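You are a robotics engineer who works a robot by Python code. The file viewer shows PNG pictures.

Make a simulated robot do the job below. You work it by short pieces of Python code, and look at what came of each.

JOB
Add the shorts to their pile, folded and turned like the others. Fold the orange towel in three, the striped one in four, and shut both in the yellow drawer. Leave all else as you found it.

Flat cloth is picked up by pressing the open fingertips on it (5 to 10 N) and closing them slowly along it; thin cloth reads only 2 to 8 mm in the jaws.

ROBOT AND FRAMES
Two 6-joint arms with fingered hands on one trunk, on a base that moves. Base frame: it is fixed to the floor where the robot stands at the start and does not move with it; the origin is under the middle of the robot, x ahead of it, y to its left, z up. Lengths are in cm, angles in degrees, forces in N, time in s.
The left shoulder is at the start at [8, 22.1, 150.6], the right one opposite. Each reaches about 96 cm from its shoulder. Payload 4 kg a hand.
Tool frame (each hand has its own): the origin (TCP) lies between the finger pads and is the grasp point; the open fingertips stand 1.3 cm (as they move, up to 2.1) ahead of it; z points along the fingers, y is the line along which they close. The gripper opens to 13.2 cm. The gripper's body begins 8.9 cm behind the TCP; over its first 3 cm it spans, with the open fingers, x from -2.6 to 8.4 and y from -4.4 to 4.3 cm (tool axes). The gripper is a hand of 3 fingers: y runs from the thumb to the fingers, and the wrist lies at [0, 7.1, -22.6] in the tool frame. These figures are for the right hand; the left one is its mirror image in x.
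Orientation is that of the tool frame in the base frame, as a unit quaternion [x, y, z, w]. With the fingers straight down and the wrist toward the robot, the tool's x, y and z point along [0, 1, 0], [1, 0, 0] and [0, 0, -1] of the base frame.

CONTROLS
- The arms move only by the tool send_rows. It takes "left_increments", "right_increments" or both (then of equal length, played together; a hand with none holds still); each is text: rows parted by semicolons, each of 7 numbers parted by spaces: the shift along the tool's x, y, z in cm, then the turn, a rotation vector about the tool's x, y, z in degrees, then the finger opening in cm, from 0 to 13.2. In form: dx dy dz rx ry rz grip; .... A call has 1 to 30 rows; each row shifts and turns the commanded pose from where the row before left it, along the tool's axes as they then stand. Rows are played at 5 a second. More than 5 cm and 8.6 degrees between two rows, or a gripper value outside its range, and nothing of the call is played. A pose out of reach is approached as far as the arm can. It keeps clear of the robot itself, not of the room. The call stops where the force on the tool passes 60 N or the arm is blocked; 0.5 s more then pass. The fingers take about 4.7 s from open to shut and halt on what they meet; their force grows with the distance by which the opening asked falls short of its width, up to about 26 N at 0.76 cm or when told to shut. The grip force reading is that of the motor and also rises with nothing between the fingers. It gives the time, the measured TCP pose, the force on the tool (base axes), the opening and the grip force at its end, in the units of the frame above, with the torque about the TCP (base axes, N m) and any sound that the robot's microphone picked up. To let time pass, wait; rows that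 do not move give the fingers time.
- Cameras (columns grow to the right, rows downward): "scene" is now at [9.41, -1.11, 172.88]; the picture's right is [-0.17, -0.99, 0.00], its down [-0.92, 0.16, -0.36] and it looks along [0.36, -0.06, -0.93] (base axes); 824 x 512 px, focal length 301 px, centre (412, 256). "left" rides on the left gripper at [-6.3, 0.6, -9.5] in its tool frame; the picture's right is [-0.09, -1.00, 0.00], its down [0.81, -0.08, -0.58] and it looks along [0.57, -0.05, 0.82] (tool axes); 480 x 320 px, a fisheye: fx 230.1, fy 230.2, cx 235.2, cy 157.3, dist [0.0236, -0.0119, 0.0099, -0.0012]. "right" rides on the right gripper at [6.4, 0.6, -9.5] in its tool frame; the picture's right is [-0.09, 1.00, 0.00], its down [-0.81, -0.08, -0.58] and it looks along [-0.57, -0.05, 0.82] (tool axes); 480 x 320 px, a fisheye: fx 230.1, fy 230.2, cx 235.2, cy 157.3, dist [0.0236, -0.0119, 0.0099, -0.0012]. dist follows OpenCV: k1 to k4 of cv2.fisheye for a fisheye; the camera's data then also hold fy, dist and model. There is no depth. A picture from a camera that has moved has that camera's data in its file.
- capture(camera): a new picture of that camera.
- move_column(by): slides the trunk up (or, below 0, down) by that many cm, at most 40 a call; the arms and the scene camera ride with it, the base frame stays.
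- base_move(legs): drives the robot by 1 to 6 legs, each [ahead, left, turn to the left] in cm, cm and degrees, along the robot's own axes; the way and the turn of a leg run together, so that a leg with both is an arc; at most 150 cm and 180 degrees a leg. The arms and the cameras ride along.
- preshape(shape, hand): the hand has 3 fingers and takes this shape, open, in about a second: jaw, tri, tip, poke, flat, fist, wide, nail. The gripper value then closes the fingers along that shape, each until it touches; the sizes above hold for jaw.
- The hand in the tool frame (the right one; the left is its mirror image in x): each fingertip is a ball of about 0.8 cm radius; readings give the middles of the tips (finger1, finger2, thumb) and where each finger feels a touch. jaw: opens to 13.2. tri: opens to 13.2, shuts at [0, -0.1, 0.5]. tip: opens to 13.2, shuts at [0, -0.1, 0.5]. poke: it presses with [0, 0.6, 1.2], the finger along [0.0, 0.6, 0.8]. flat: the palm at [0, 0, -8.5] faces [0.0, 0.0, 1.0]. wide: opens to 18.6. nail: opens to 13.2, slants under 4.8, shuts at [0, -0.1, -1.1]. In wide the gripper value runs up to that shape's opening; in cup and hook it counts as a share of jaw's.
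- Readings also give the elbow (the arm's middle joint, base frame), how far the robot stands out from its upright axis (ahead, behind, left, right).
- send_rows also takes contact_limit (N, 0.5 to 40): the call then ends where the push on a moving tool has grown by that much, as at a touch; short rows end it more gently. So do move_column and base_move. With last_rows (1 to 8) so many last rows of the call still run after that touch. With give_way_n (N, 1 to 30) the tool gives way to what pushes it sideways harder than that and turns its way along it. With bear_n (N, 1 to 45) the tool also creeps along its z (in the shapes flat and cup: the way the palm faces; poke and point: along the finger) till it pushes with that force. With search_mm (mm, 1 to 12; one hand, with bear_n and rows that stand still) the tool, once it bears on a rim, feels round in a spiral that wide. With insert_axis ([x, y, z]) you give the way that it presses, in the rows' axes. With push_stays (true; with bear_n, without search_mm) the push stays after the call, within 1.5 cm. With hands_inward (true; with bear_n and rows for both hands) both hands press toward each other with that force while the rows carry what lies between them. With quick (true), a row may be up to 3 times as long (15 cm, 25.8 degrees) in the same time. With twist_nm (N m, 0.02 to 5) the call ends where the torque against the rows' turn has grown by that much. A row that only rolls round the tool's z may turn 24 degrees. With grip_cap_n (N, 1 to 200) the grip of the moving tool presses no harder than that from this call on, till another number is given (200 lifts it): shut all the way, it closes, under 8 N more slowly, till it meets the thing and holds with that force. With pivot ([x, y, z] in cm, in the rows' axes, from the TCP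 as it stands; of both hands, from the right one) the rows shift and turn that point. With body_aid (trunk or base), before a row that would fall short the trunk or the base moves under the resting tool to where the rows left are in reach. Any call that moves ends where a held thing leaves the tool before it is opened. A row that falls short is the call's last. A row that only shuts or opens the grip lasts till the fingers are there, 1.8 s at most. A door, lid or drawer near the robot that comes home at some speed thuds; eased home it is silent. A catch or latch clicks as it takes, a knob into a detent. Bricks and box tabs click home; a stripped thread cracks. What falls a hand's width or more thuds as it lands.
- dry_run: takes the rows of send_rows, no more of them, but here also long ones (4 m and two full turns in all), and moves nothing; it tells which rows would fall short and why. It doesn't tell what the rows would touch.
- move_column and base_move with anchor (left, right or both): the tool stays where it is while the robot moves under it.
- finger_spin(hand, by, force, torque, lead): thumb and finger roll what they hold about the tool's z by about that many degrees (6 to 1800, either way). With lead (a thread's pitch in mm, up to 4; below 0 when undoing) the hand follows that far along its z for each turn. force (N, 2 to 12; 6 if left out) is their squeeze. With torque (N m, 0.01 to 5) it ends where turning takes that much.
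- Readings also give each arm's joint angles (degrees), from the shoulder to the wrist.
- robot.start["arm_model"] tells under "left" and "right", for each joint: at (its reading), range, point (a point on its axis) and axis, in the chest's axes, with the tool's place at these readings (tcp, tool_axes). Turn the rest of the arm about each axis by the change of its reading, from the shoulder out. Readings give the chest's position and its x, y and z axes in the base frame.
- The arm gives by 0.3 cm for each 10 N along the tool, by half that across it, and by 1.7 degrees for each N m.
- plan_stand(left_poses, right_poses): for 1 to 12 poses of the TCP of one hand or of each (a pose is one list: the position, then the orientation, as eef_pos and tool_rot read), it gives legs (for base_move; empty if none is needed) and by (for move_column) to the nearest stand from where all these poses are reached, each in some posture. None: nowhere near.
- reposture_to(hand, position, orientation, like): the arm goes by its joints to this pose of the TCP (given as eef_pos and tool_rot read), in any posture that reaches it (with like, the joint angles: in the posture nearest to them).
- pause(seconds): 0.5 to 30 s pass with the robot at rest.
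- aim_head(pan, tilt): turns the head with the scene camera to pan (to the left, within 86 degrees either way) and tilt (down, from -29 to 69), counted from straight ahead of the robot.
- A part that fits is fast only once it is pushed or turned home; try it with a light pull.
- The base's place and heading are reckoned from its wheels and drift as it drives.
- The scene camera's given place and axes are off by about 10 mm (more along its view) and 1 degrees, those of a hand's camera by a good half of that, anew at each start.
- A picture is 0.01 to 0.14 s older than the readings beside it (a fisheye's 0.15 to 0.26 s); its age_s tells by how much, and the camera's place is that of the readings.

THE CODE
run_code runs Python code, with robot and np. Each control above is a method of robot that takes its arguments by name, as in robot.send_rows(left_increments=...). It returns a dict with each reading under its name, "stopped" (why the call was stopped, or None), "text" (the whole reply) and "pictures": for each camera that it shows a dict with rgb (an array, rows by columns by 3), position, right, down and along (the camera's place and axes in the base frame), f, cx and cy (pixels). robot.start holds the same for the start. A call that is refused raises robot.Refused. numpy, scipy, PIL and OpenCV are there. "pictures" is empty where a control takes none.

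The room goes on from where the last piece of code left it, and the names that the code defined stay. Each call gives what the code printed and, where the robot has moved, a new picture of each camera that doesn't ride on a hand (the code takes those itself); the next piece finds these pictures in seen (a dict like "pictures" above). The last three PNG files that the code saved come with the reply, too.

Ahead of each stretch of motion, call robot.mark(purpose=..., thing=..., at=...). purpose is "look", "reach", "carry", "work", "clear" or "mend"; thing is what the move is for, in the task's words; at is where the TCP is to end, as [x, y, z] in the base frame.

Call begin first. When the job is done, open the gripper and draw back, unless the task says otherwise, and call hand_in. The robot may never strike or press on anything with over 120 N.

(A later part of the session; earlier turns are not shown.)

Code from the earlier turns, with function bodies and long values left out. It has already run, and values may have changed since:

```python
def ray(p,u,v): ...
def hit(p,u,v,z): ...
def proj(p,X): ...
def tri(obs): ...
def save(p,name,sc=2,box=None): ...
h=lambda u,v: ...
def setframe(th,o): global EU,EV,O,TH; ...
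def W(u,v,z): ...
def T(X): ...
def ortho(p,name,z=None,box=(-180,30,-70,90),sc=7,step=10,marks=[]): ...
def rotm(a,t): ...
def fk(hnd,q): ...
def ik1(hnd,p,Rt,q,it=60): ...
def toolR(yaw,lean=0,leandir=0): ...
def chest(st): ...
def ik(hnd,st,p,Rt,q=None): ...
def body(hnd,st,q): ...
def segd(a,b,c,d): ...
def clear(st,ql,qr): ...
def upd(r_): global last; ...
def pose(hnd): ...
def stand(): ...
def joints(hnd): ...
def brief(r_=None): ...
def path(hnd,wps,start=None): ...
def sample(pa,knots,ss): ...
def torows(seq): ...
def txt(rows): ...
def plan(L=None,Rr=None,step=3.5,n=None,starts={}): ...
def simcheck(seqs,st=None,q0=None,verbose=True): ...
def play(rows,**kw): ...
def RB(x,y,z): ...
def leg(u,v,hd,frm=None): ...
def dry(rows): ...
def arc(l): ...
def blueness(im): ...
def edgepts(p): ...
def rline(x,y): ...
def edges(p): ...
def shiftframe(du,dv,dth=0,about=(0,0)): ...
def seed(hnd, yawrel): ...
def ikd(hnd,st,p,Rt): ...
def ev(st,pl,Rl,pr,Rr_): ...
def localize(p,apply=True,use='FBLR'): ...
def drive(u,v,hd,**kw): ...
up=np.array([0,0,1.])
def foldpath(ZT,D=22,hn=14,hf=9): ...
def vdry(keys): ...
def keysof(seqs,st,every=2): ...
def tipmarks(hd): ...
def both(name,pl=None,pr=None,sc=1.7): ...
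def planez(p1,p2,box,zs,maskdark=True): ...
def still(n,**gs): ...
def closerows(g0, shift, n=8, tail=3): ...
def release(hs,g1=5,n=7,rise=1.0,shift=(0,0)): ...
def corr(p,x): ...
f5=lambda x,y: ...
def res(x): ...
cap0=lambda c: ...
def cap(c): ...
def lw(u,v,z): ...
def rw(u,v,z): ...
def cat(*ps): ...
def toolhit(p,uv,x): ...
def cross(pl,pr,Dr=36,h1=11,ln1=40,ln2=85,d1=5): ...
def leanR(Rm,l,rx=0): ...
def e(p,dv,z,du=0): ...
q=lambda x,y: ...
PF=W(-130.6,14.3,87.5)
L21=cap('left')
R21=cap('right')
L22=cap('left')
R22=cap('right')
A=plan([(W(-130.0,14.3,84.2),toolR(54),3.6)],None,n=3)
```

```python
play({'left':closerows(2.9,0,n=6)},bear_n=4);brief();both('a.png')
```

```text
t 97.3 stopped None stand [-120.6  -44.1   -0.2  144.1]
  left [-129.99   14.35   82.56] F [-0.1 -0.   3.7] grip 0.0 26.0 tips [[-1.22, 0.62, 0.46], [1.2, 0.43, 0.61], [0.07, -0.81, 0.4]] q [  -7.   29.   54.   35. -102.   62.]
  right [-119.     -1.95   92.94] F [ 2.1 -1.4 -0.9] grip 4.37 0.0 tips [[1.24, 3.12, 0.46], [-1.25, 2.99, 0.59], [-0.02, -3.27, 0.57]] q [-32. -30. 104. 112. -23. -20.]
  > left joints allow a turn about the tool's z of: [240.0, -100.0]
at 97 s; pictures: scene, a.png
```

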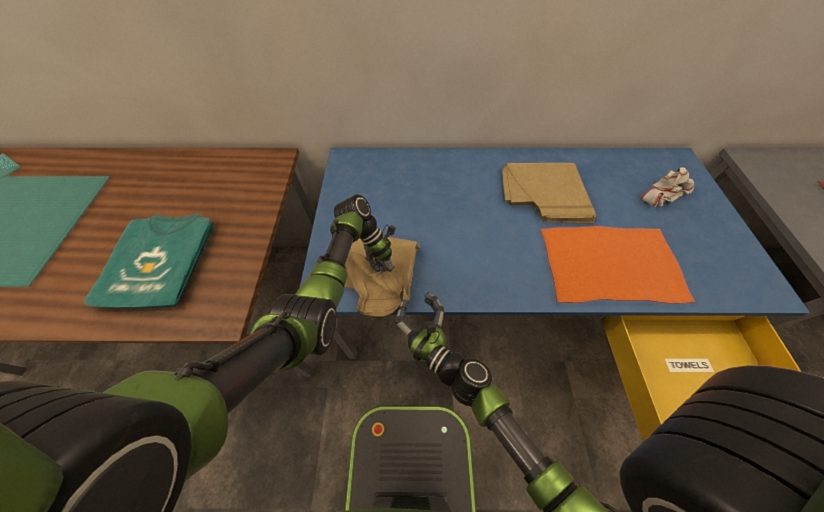

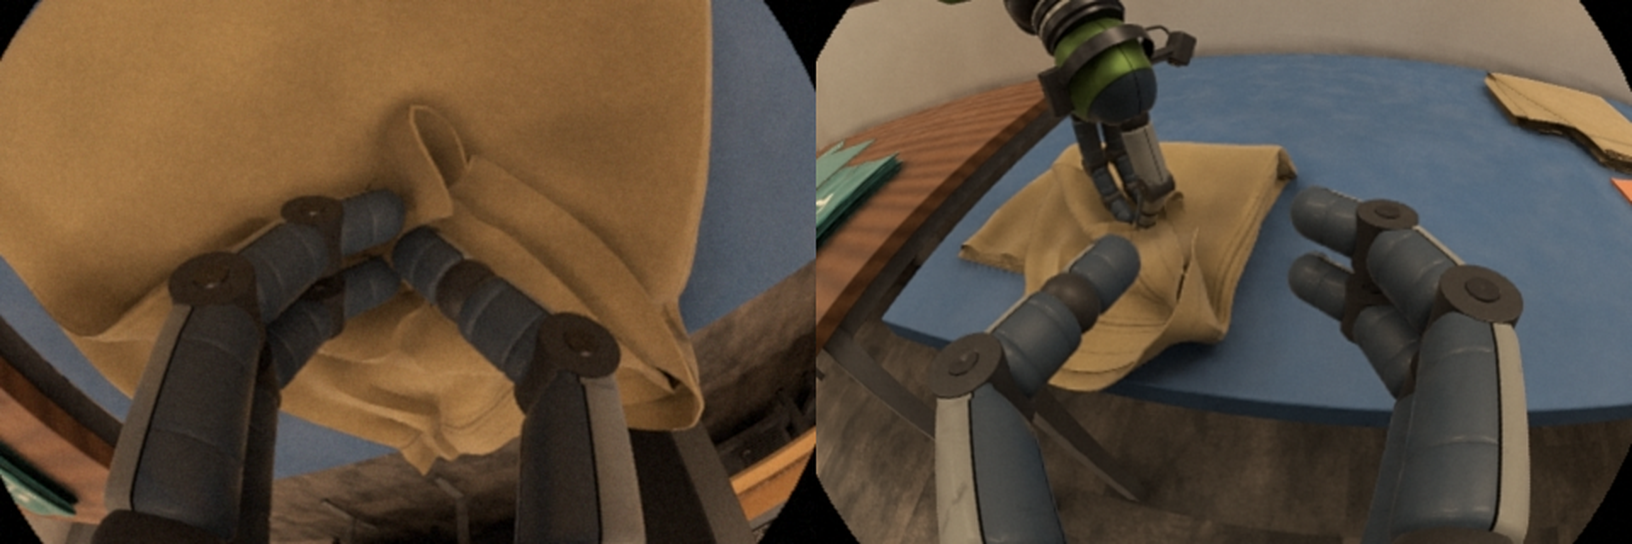

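```python
rr=[np.r_[0,0,-1.0,0,0,0,0.8],np.r_[0,0,-.8,0,0,0,1.6],np.r_[0,0,-.5,0,0,0,2.4]]+[np.r_[0,0,0,0,0,0,x] for x in(3.2,4.0,4.8,5.4,5.4,5.4)]
play({'left':rr});brief();L23=cap('left');both('a.png',L23)
ortho(L23,'b.png',z=82.6,box=(-146,-116,0,26),sc=32,step=2,marks=tipmarks('left'))
```

```text
t 100.2 stopped None stand [-120.6  -44.    -0.2  144.1]
  left [-129.98   14.31   84.64] F [-0.4 -0.2 -0.2] grip 5.34 0.1 tips [[-1.15, 3.5, 0.56], [1.18, 3.48, 0.48], [-0.05, -3.69, 0.45]] q [  -7.   28.   59.   36. -106.   65.]
  right [-119.03   -1.93   92.94] F [ 2.2 -1.3 -0.8] grip 4.37 0.0 tips [[1.24, 3.12, 0.46], [-1.25, 2.99, 0.59], [-0.02, -3.27, 0.57]] q [-32. -30. 104. 112. -22. -20.]
  > left joints allow a turn about the tool's z of: [20.0, -100.0]
at 100 s; pictures: scene, a.png, b.png
```

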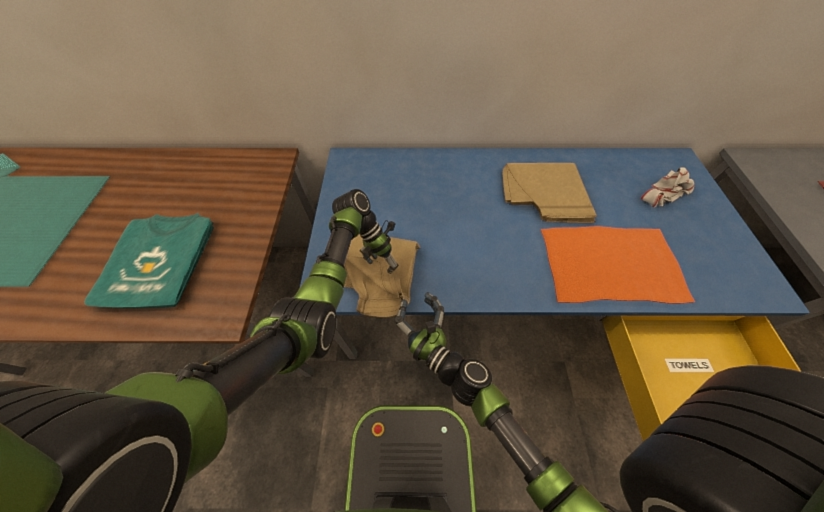

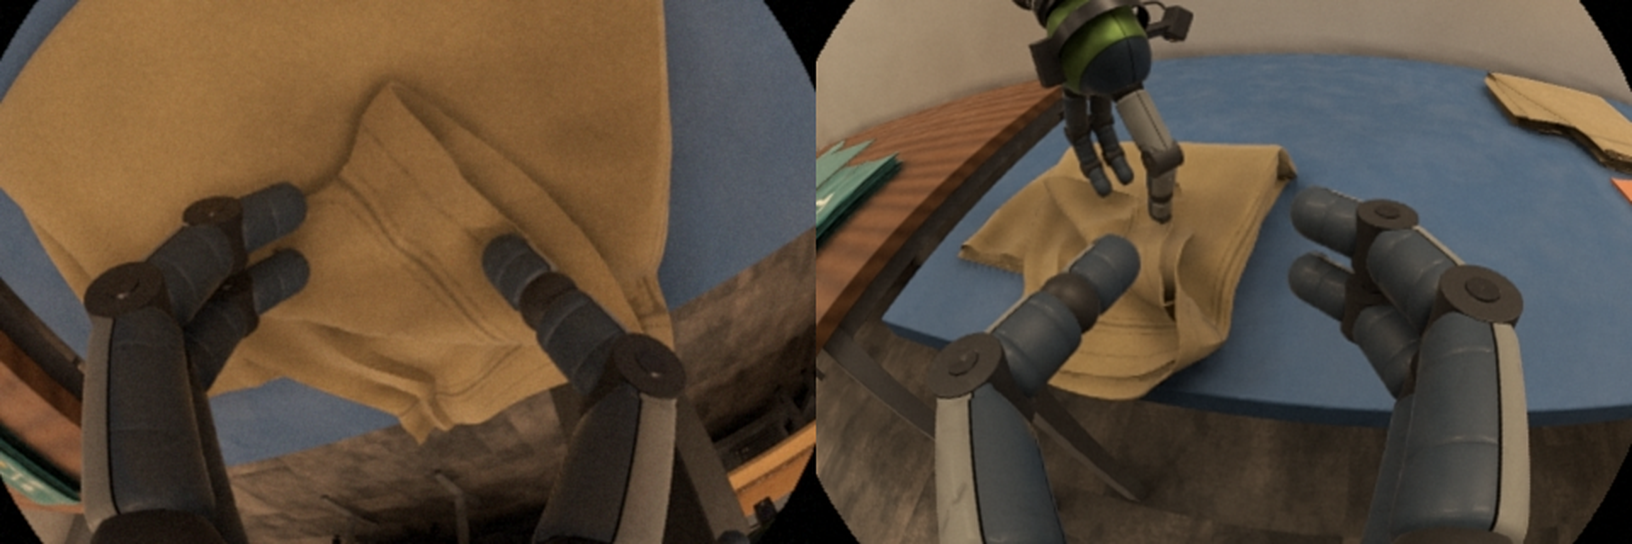

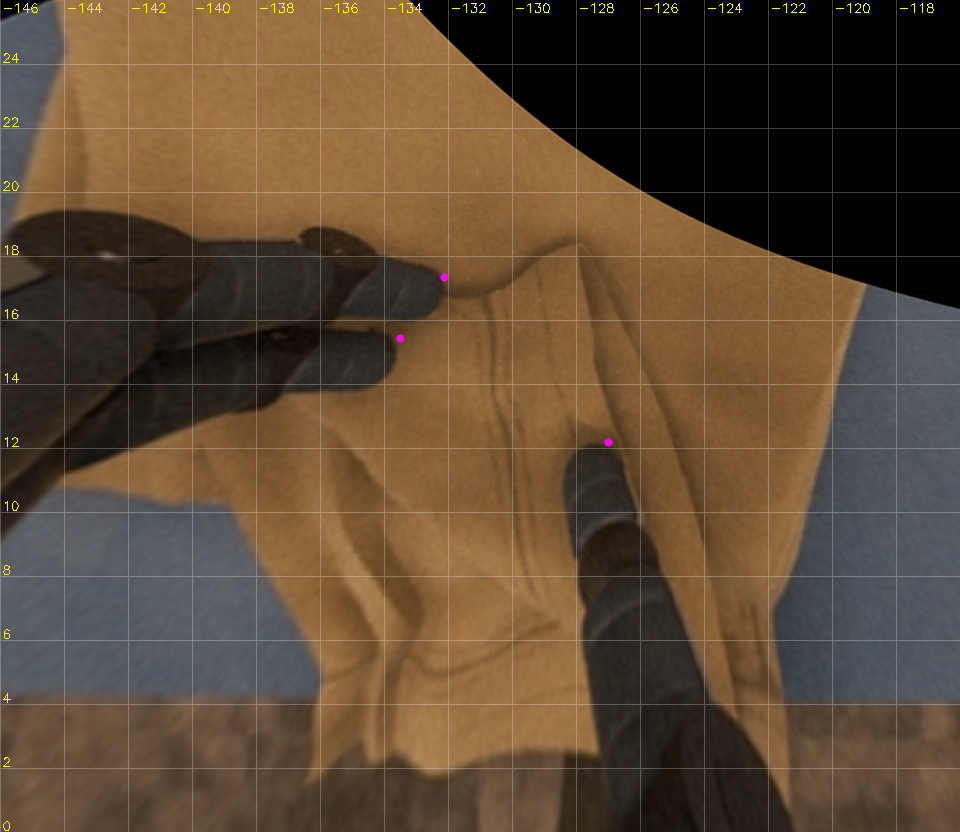

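```python
A=plan([(W(-130.7,13.7,82.7),toolR(54),5.4)],None,n=3)
play(A[1]);play(still(4,left=5.4),bear_n=5.5);brief()
play({'left':closerows(5.2,0,n=10)},bear_n=5.5);brief();both('a.png')
```

```text
t 102.4 stopped None stand [-120.6  -44.1   -0.2  144.1]
  left [-130.68   13.74   82.57] F [1.6 0.4 3.6] grip 5.43 0.0 tips [[-1.15, 3.5, 0.56], [1.18, 3.48, 0.48], [-0.05, -3.69, 0.45]] q [  -6.   27.   57.   35. -103.   63.]
  right [-119.     -1.93   92.94] F [ 2.2 -1.3 -0.7] grip 4.37 0.1 tips [[1.24, 3.12, 0.46], [-1.25, 2.99, 0.59], [-0.02, -3.27, 0.57]] q [-32. -30. 104. 112. -23. -20.]
  > left joints allow a turn about the tool's z of: [50.0, -100.0]
t 109.2 stopped None stand [-120.6  -44.1   -0.2  144.1]
  left [-130.72   13.74   82.19] F [-0.6 -0.1  5.4] grip 1.27 26.1 tips [[-1.19, 0.99, 0.3], [1.23, 0.99, 0.28], [-0.03, -0.94, 0.12]] q [  -6.   28.   56.   35. -103.   62.]
  right [-119.03   -1.95   92.95] F [ 2.2 -1.2 -1. ] grip 4.37 0.1 tips [[1.24, 3.12, 0.46], [-1.25, 2.99, 0.59], [-0.02, -3.27, 0.57]] q [-32. -30. 104. 112. -23. -20.]
  > left joints allow a turn about the tool's z of: [240.0, -100.0]
at 109 s; pictures: scene, a.png
```

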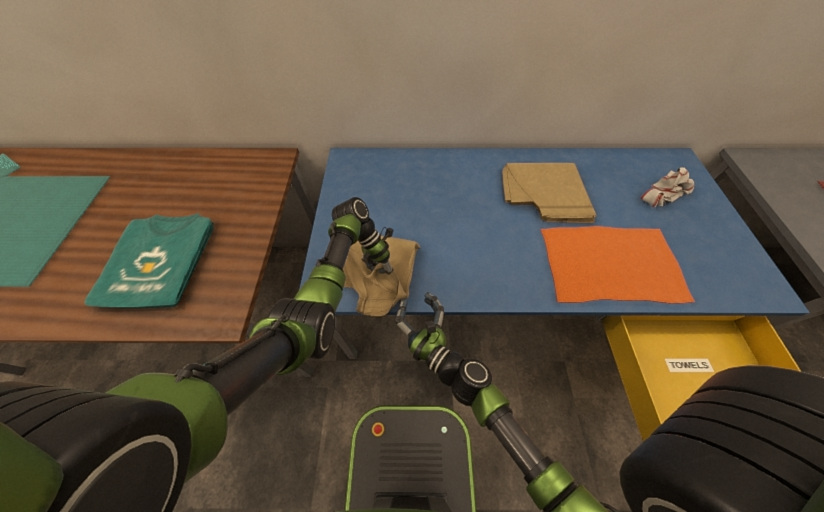

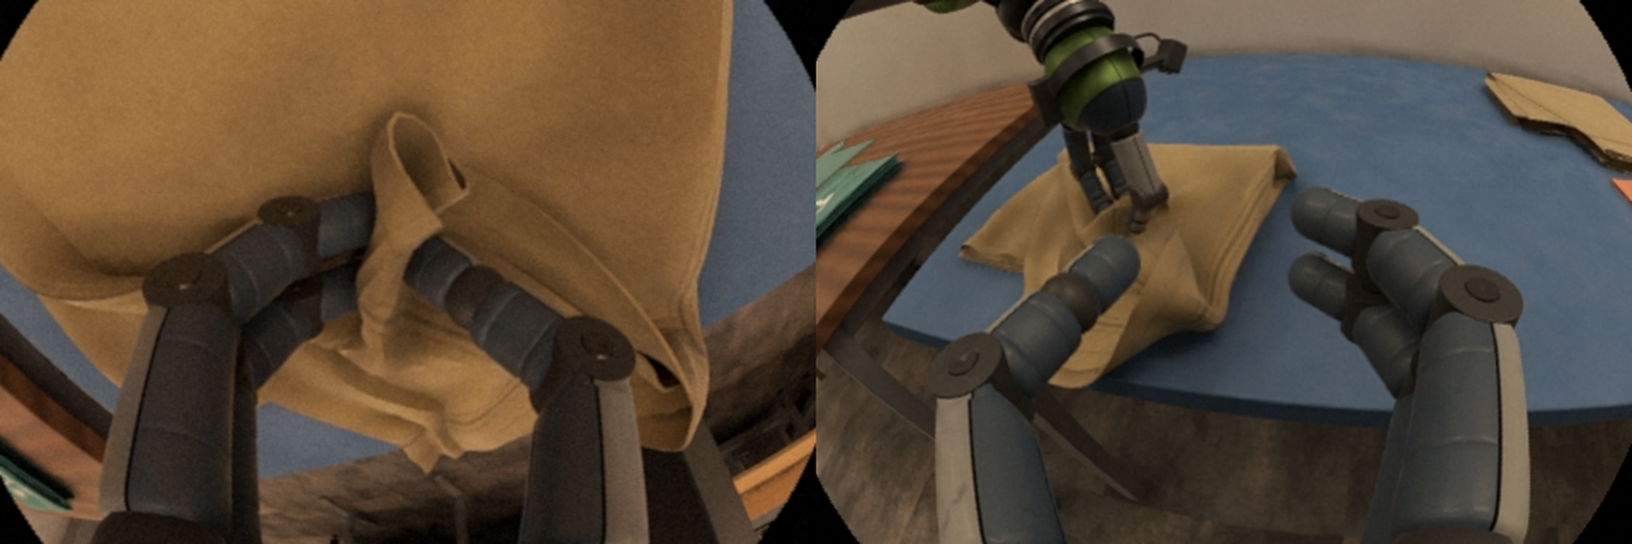

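```python
B=plan([(W(-131.7,12.3,86.3),toolR(58,25,-32),0),(W(-134,9,87),toolR(63,55,-27),0)],None,step=2.8)
simcheck(B[0]);robot.mark(purpose='mend',thing='the folded-back waist corner of the shorts',at=list(W(-136.7,5.2,84.7)))
play(B[1]);brief();both('a.png')
```

```text
sim: n 12 err 0.0 clear 12.2 elbowz 106.4 jump 7 {'left': array([ 11.,  -8.,  93.,  64., -82.,  23.]), 'right': array([-32., -30., 104., 112., -23., -20.])}
t 112.1 stopped None stand [-120.7  -44.2   -0.2  144.1]
  left [-134.07    8.93   86.75] F [0.1 1.8 1.3] grip 1.22 26.1 tips [[-1.17, 0.92, 0.39], [1.27, 0.92, 0.23], [-0.03, -0.94, 0.12]] q [ 11.  -8.  93.  64. -82.  23.]
  right [-119.05   -1.94   92.94] F [ 2.5 -1.2 -1.1] grip 4.37 0.0 tips [[1.24, 3.12, 0.46], [-1.25, 2.99, 0.59], [-0.02, -3.27, 0.57]] q [-32. -30. 104. 112. -23. -19.]
  > left joints allow a turn about the tool's z of: [210.0, -120.0]
at 112 s; pictures: scene, a.png
```

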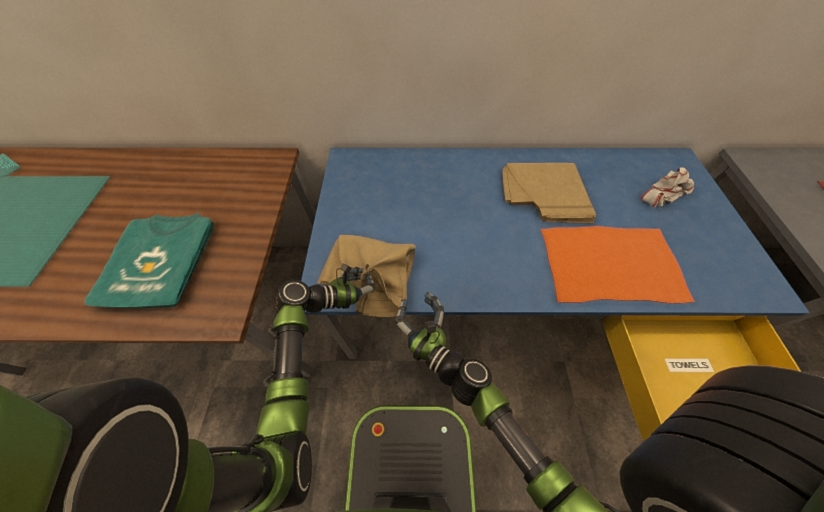

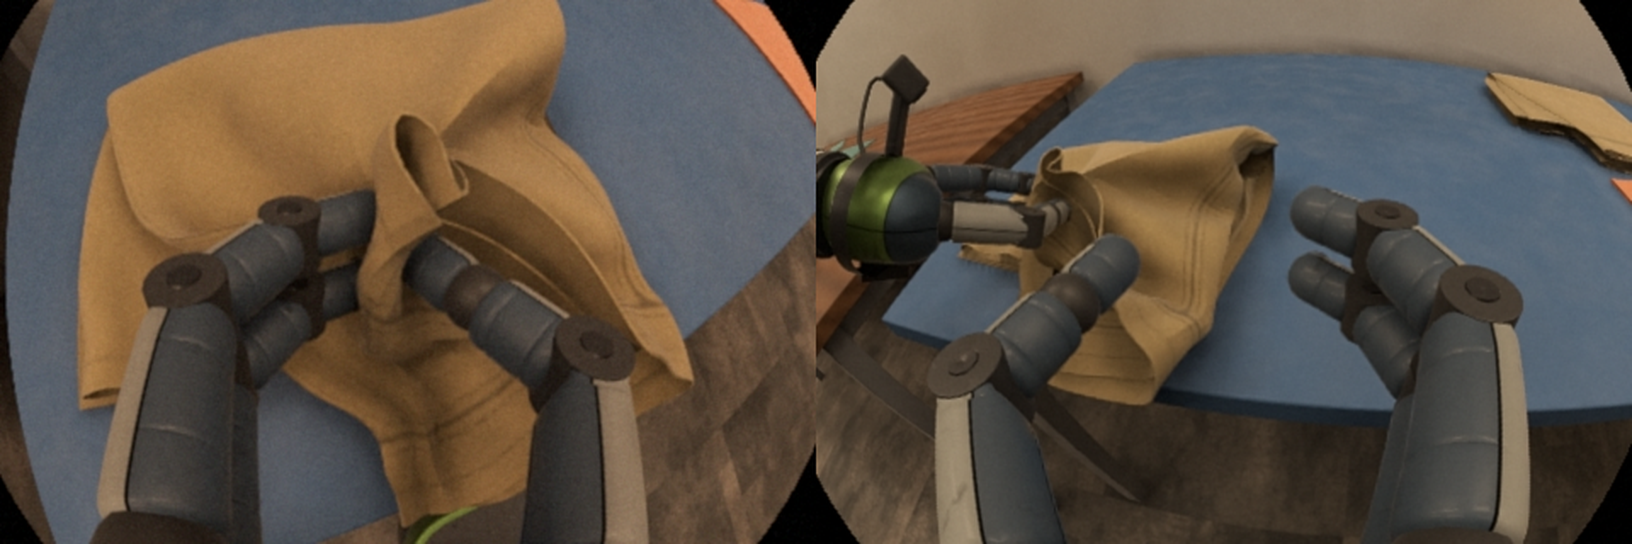

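```python
L24=cap('left');R24=cap('right');S24=cap('scene')
save(R24,'a.png',6,(80,60,290,250));save(L24,'b.png',3.4,(30,0,420,320));save(S24,'c.png',10,(305,225,435,325))
```

```text
at 112 s; pictures: a.png, b.png, c.png
```

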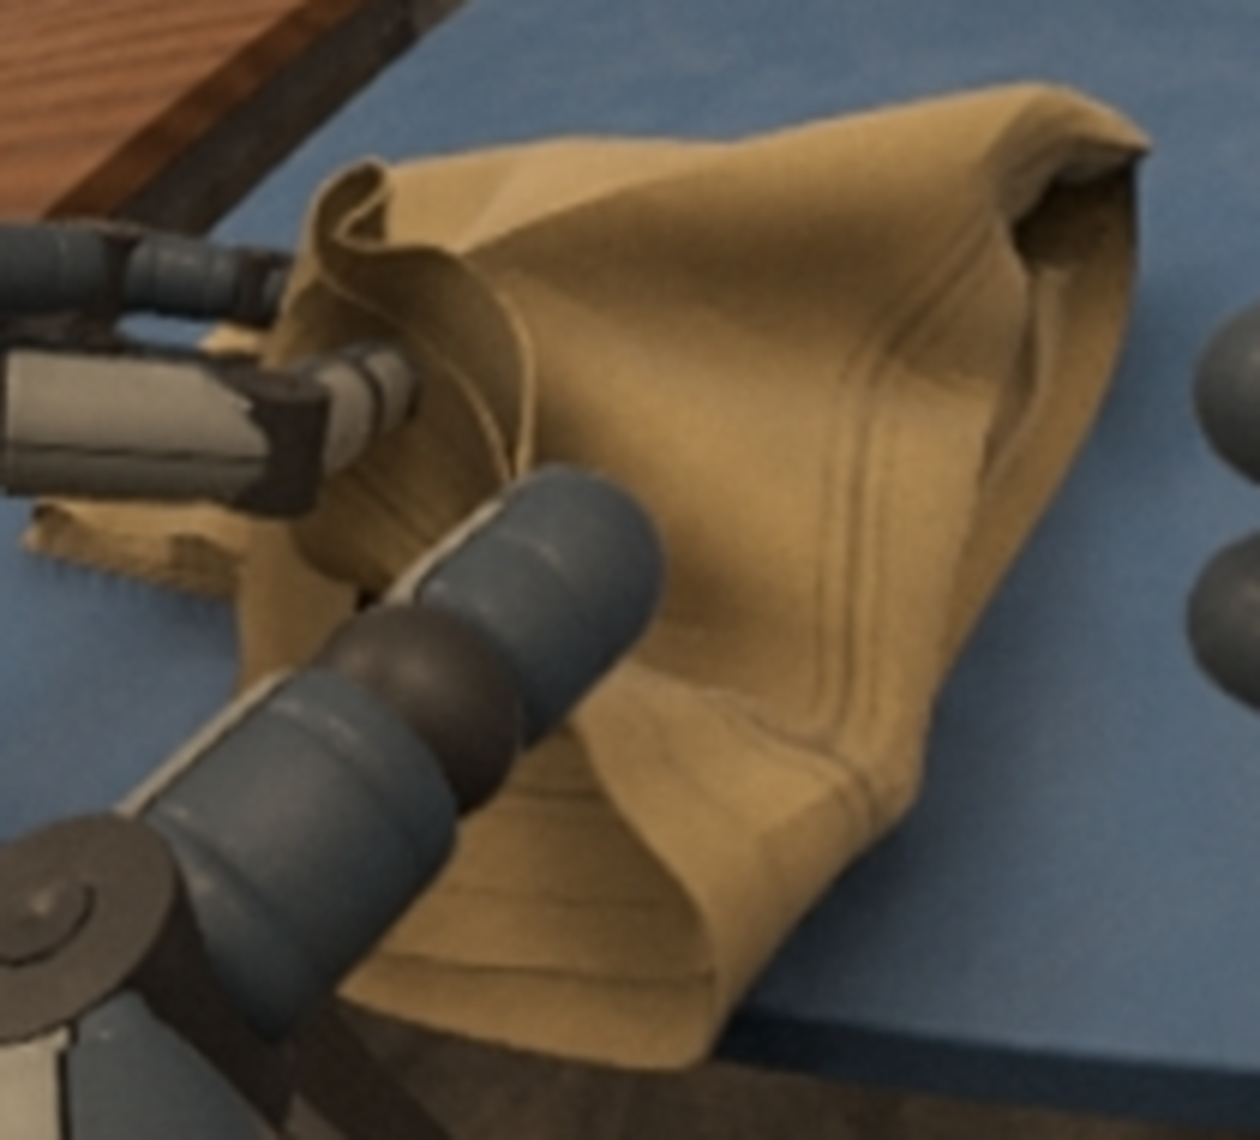

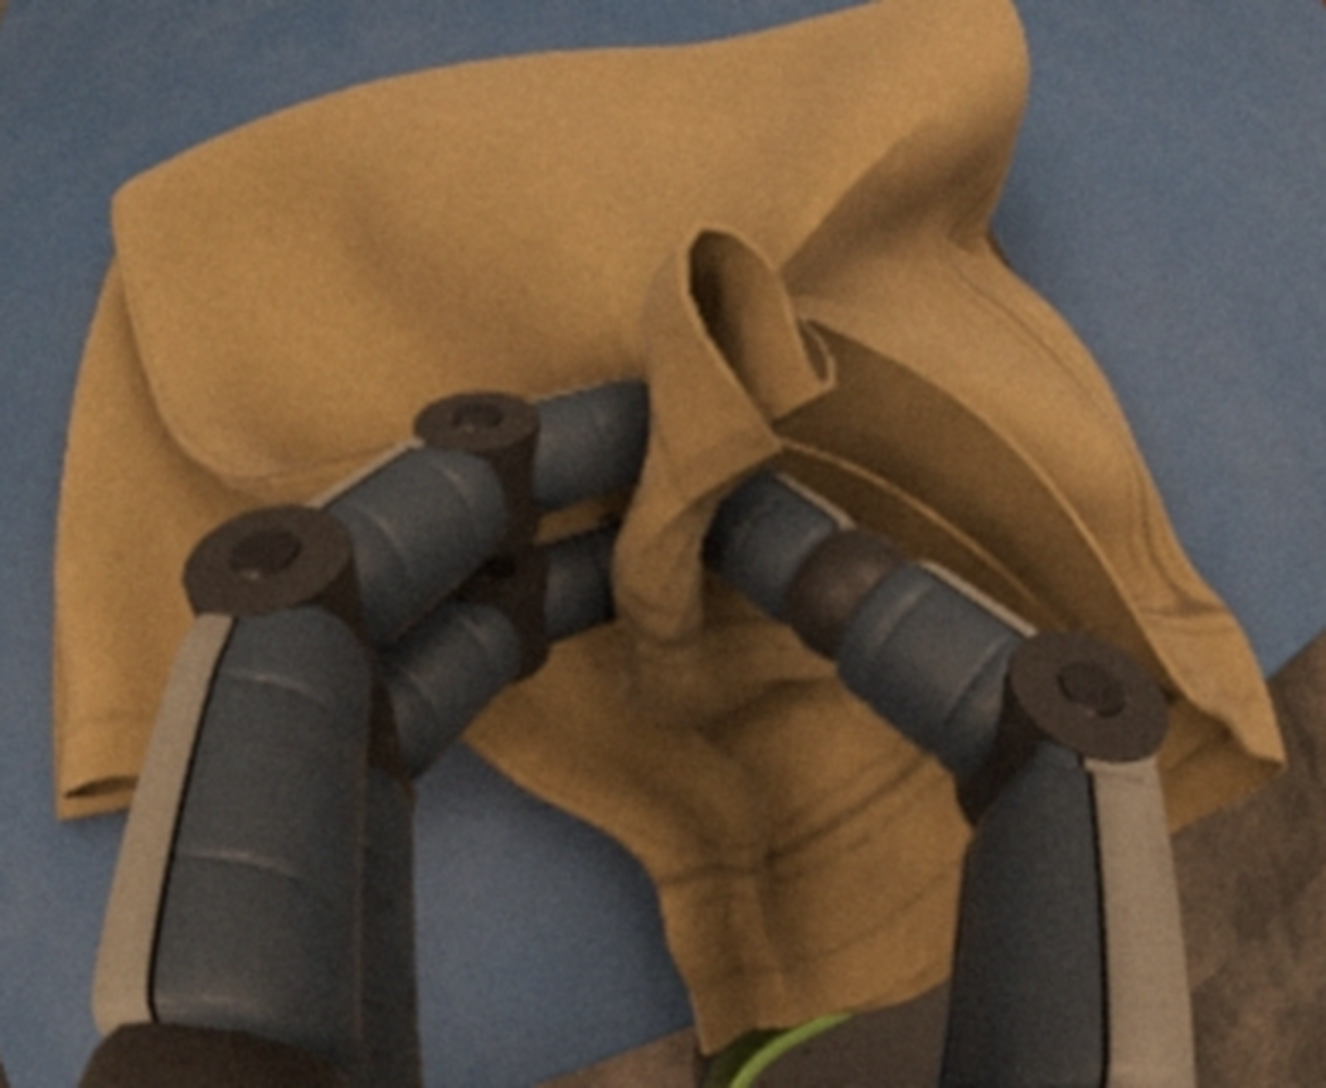

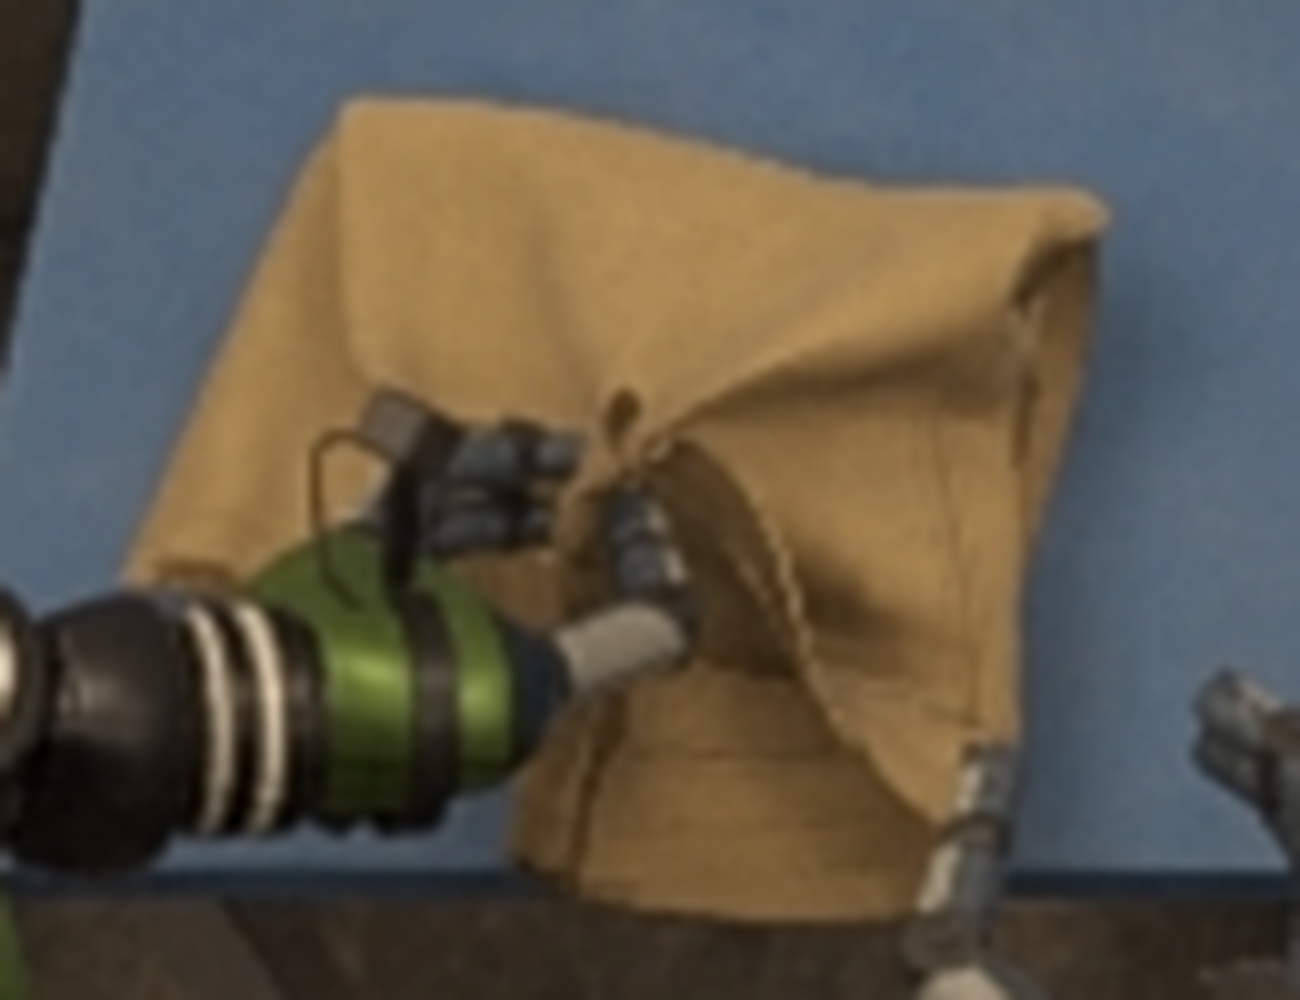

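```python
play({'left':[np.r_[np.zeros(6),1.75]]*4});brief();both('a.png');save(cap('scene'),'c.png',10,(305,225,435,325))
```

```text
t 113.7 stopped None stand [-120.7  -44.2   -0.2  144.1]
  left [-134.07    8.91   86.76] F [-0.5  1.3  1.6] grip 1.77 0.1 tips [[-1.23, 1.79, 0.55], [1.15, 1.71, 0.46], [0.01, -1.78, 0.42]] q [ 11.  -8.  93.  64. -82.  23.]
  right [-119.05   -1.95   92.94] F [ 2.4 -1.1 -1. ] grip 4.37 0.1 tips [[1.24, 3.12, 0.46], [-1.25, 2.99, 0.59], [-0.02, -3.27, 0.57]] q [-32. -30. 104. 112. -23. -19.]
  > left joints allow a turn about the tool's z of: [210.0, -120.0]
at 115 s; pictures: scene, a.png, c.png
```

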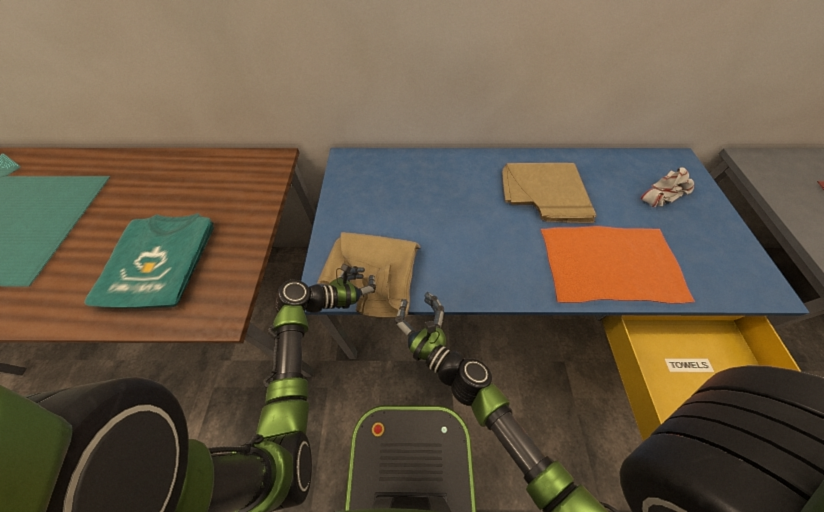

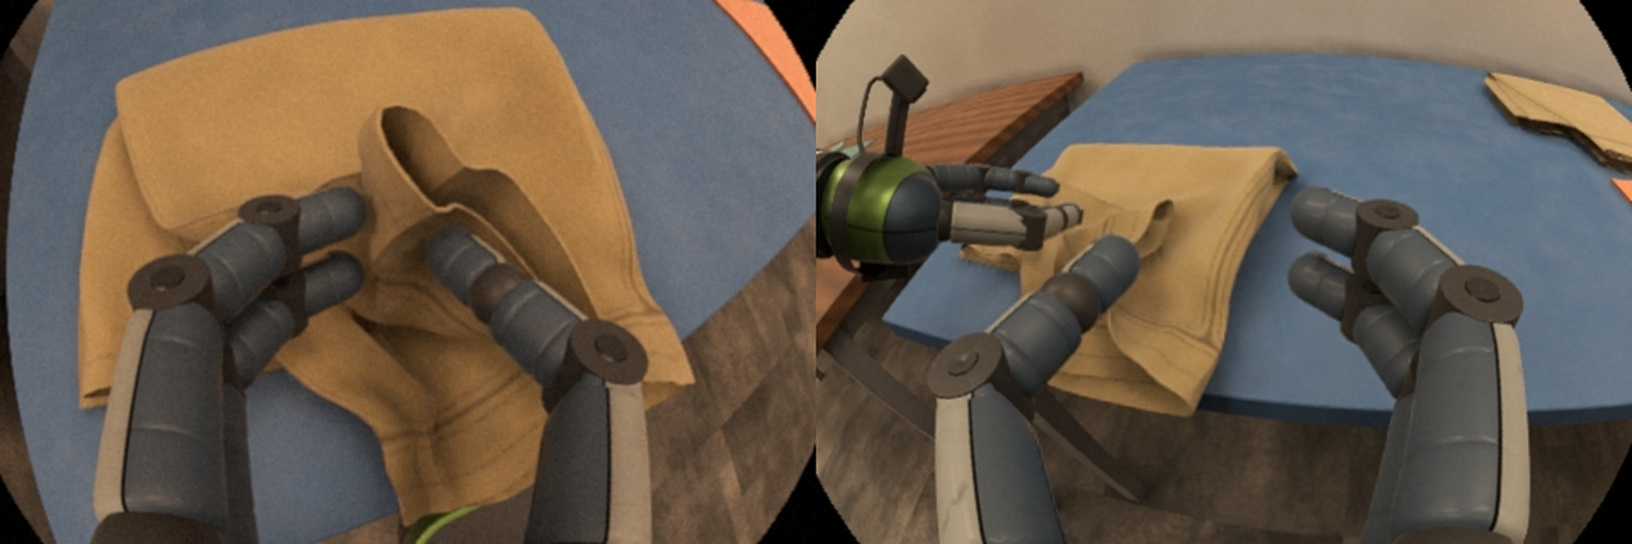

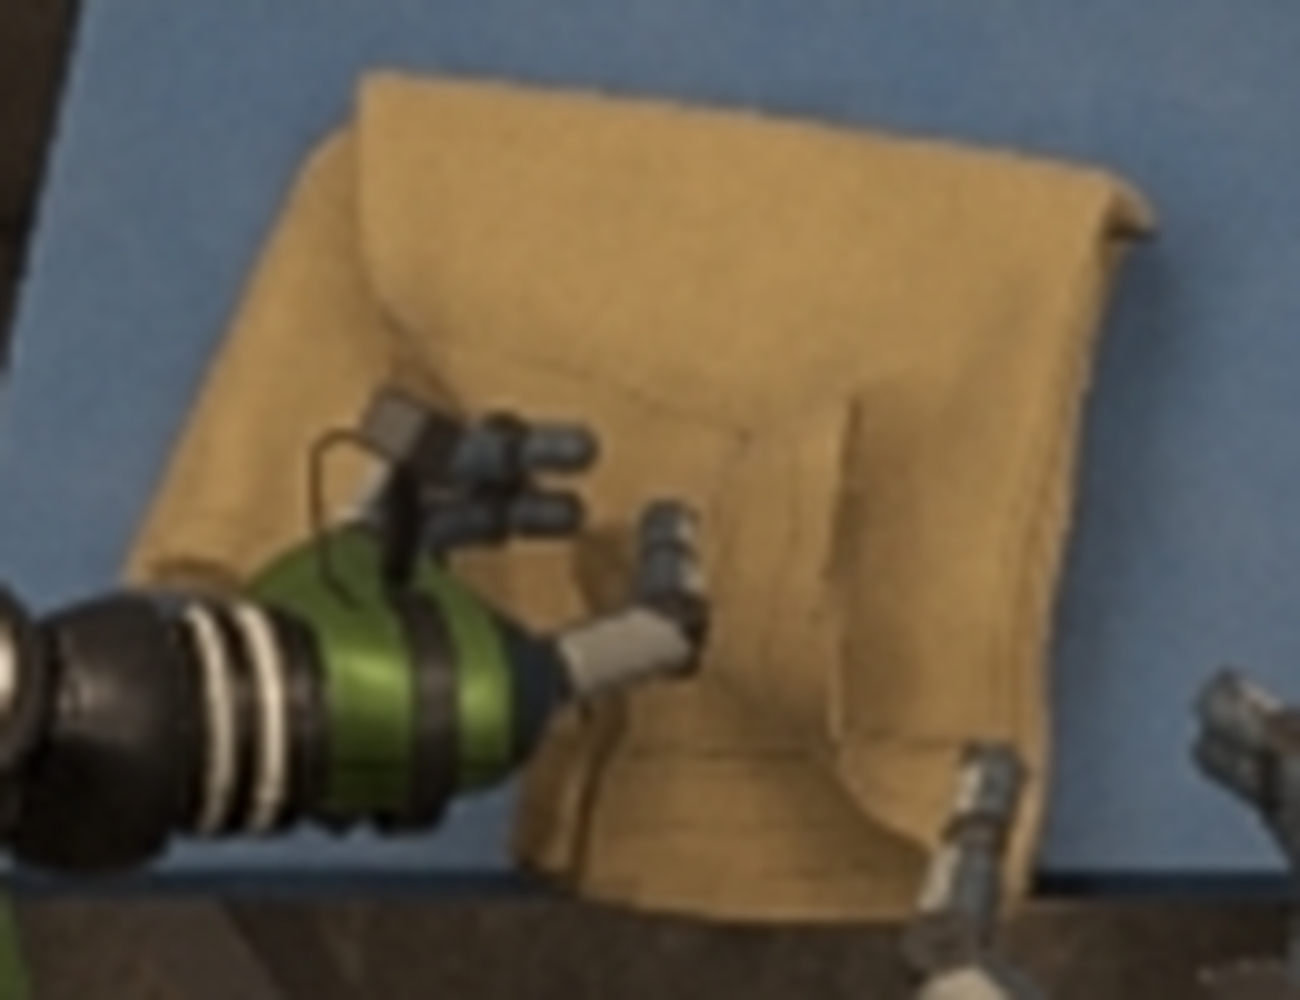

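```python
L25=cap('left');R25=cap('right');S25=cap('scene')
save(L25,'a.png',5,(170,40,410,260));save(R25,'b.png',7,(110,75,280,255))
ortho(S25,'c.png',z=83,box=(-156,-112,-6,34),sc=24,step=2)
```

```text
at 115 s; pictures: a.png, b.png, c.png
```

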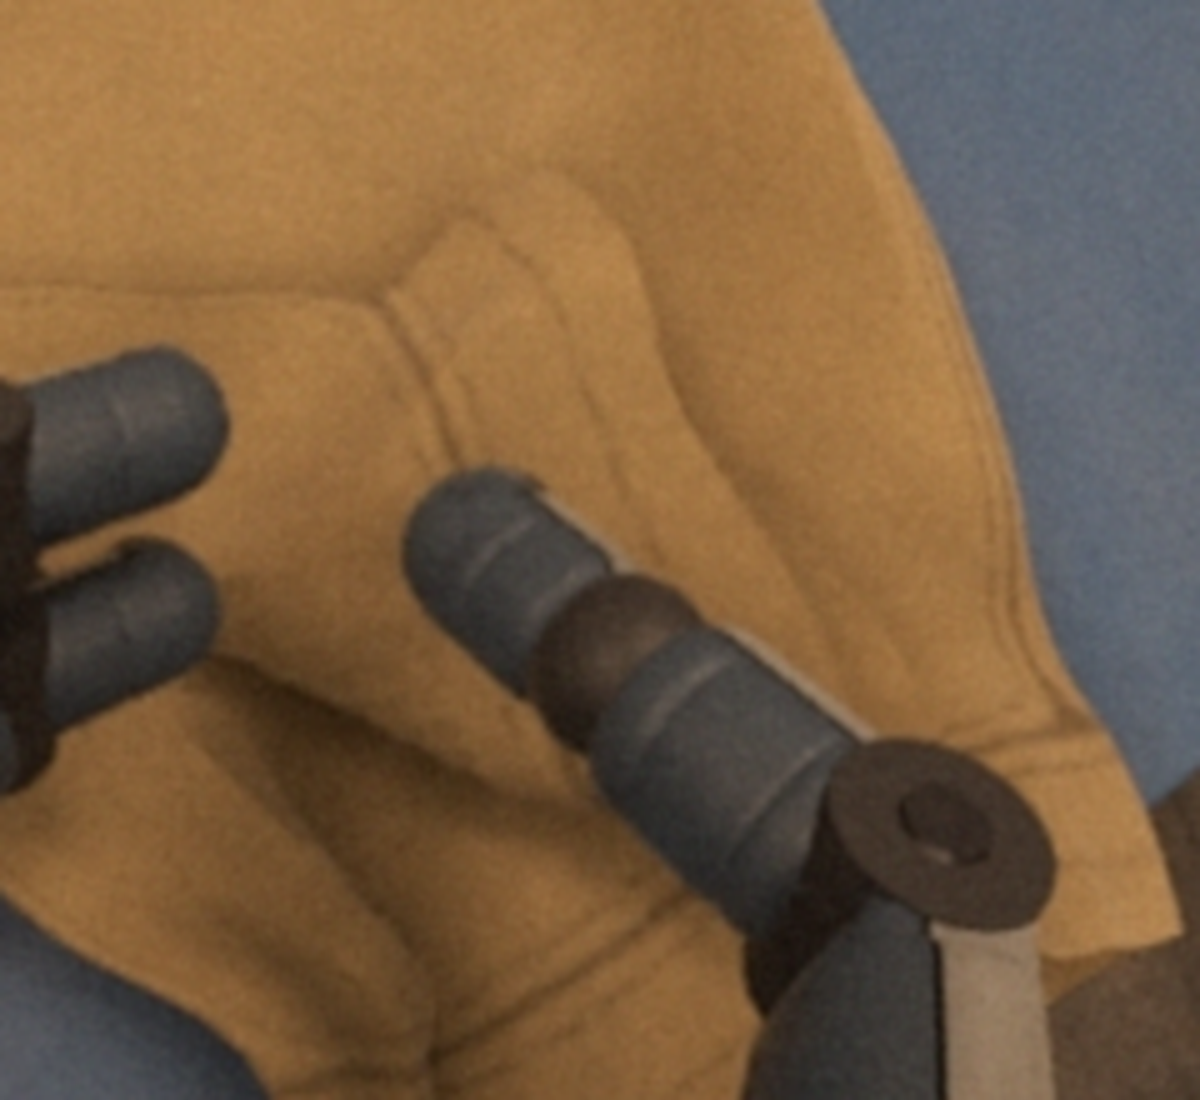

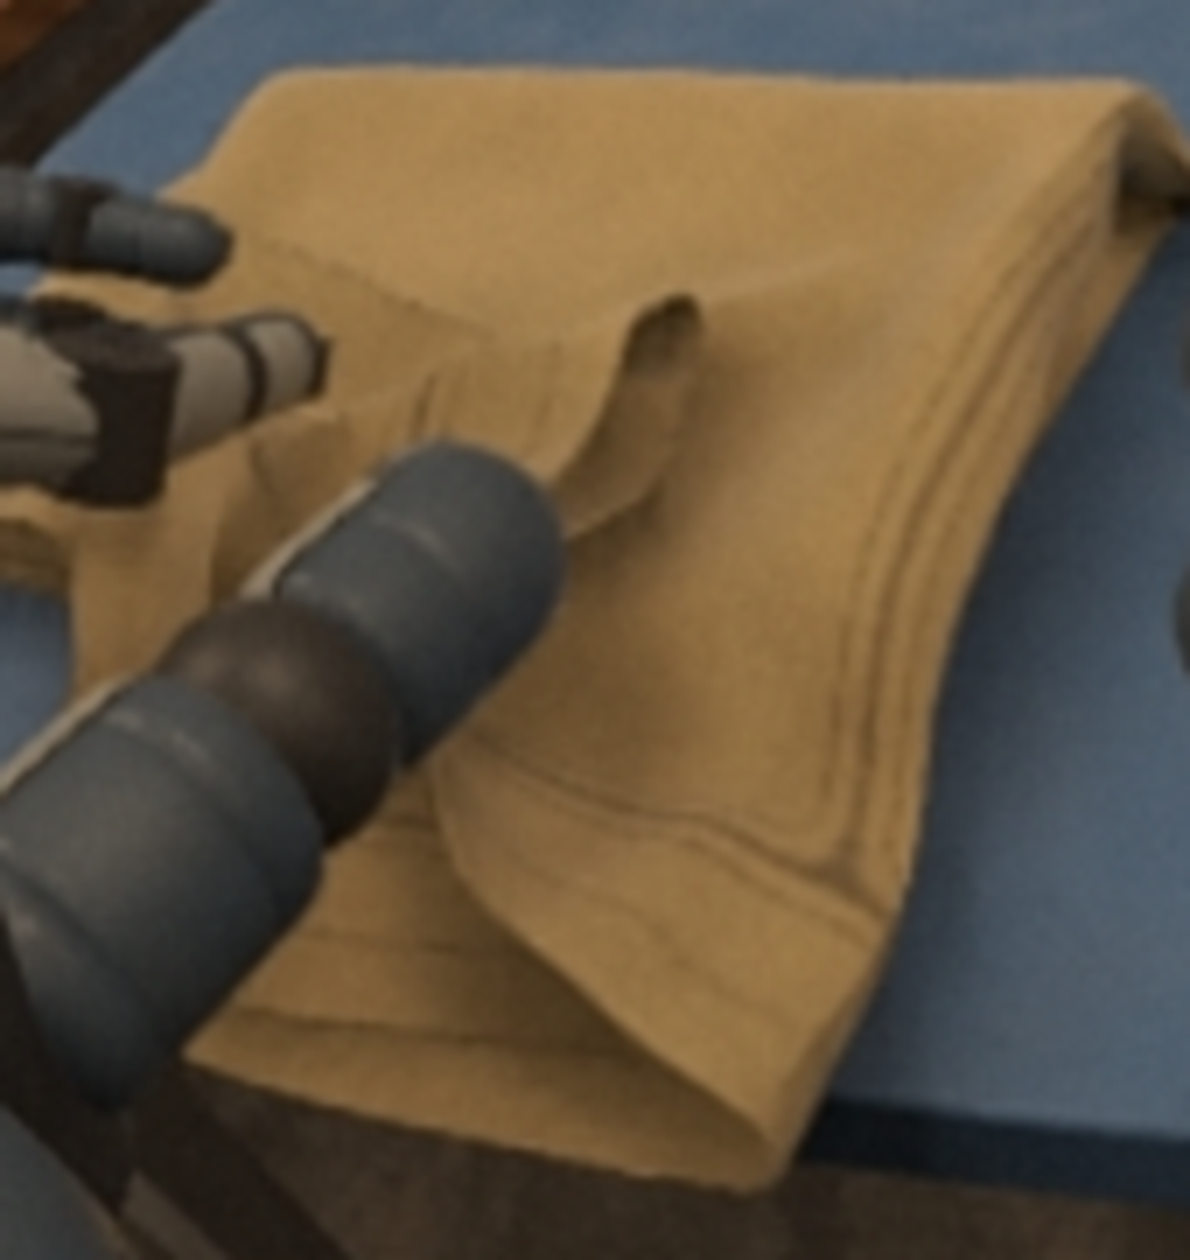

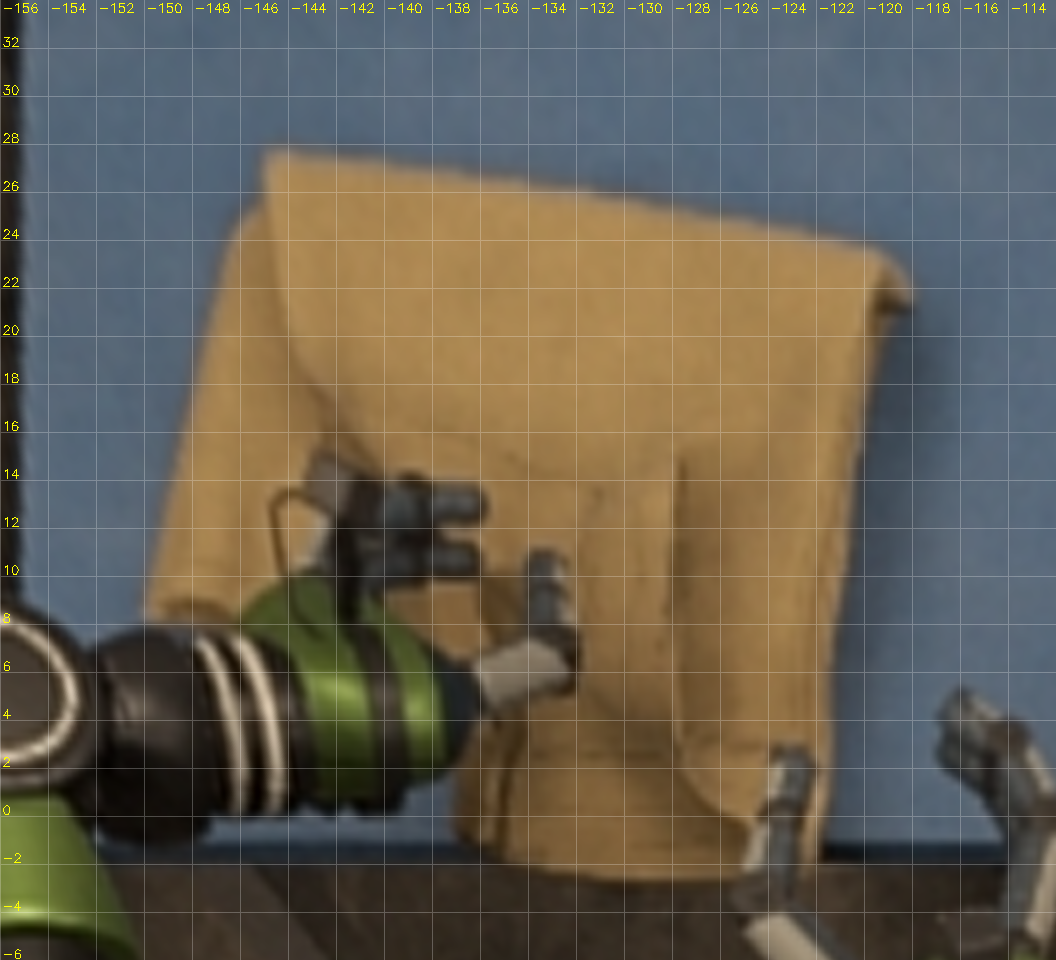

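```python
def hitu(p,uv,u):
    d=ray(p,*uv);o_=np.array(p['position']);t=(u-T(o_)[0])/(d[:2]@EU);return T(o_+t*d).round(1)
f7=lambda x,y:(110+x/7-.5,75+y/7-.5)
for xy in((685,295),(630,340),(600,420),(550,480),(702,330),(690,400),(655,490),(570,540),(435,760),(445,830)):
    print(xy,hitu(R25,f7(*xy),-127.6),hitu(R25,f7(*xy),-127.2))
f5l=lambda x,y:(170+x/5-.5,40+y/5-.5)
for xy in((545,172),(630,245),(660,350),(700,440),(790,570)):
    print('L',xy,hitu(L25,f5l(*xy),-127.6))
print('centre seam on top (base level):',[T(hit(R25,*f7(*xy),z)).round(1) for xy in((870,700),(900,580)) for z in(81.5,82.5)])
print(T(R25['position']),T(L25['position']))
```

```text
(685, 295) [-127.6   15.    82.9] [-127.2   14.1   83.6]
(630, 340) [-127.6   12.1   84. ] [-127.2   11.3   84.6]
(600, 420) [-127.6   10.2   83.7] [-127.2    9.4   84.3]
(550, 480) [-127.6    7.9   84.2] [-127.2    7.3   84.8]
(702, 330) [-127.6   15.4   81.7] [-127.2   14.5   82.4]
(690, 400) [-127.6   14.    81. ] [-127.2   13.2   81.7]
(655, 490) [-127.6   11.5   80.8] [-127.2   10.7   81.5]
(570, 540) [-127.6    7.9   82.8] [-127.2    7.3   83.5]
(435, 760) [-127.6    2.4   83.7] [-127.2    2.    84.3]
(445, 830) [-127.6    1.9   82.7] [-127.2    1.5   83.3]
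L (545, 172) [-127.6   14.5   83.7]
L (630, 245) [-127.6   12.3   84.6]
L (660, 350) [-127.6   10.9   83.8]
L (700, 440) [-127.6    9.5   83.5]
L (790, 570) [-127.6    7.2   83.9]
centre seam on top (base level): [array([-122.1,    6.1,   81.5]), array([-121.8,    5.3,   82.5]), array([-122.2,    8.8,   81.5]), array([-121.9,    7.8,   82.5])]
[-116.49290414   -9.97431943  100.75      ] [-136.55415386    5.39162864   97.4       ]
at 115 s; pictures: none, as the robot has not moved
```

```python
Rs=toolR(87,22,87)
th=lambda g_:Rs@np.array([0,-(g_/2+.85),.42])
P0=W(-125.0,10.6,82.8)-th(5)
A=plan([(W(-131.5,9.5,88.5),toolR(75,25,0),3.5),(P0+3*up,Rs,5),(P0,Rs,5)],None,step=3.2)
simcheck(A[0]);dry(A[1])
```

```text
sim: n 14 err 0.0 clear 6.6 elbowz 106.4 jump 9 {'left': array([-19.,  19.,  75.,  17., -88., 107.]), 'right': array([-32., -30., 104., 112., -23., -19.])}
dry: every row is in reach
at 115 s; pictures: scene
```

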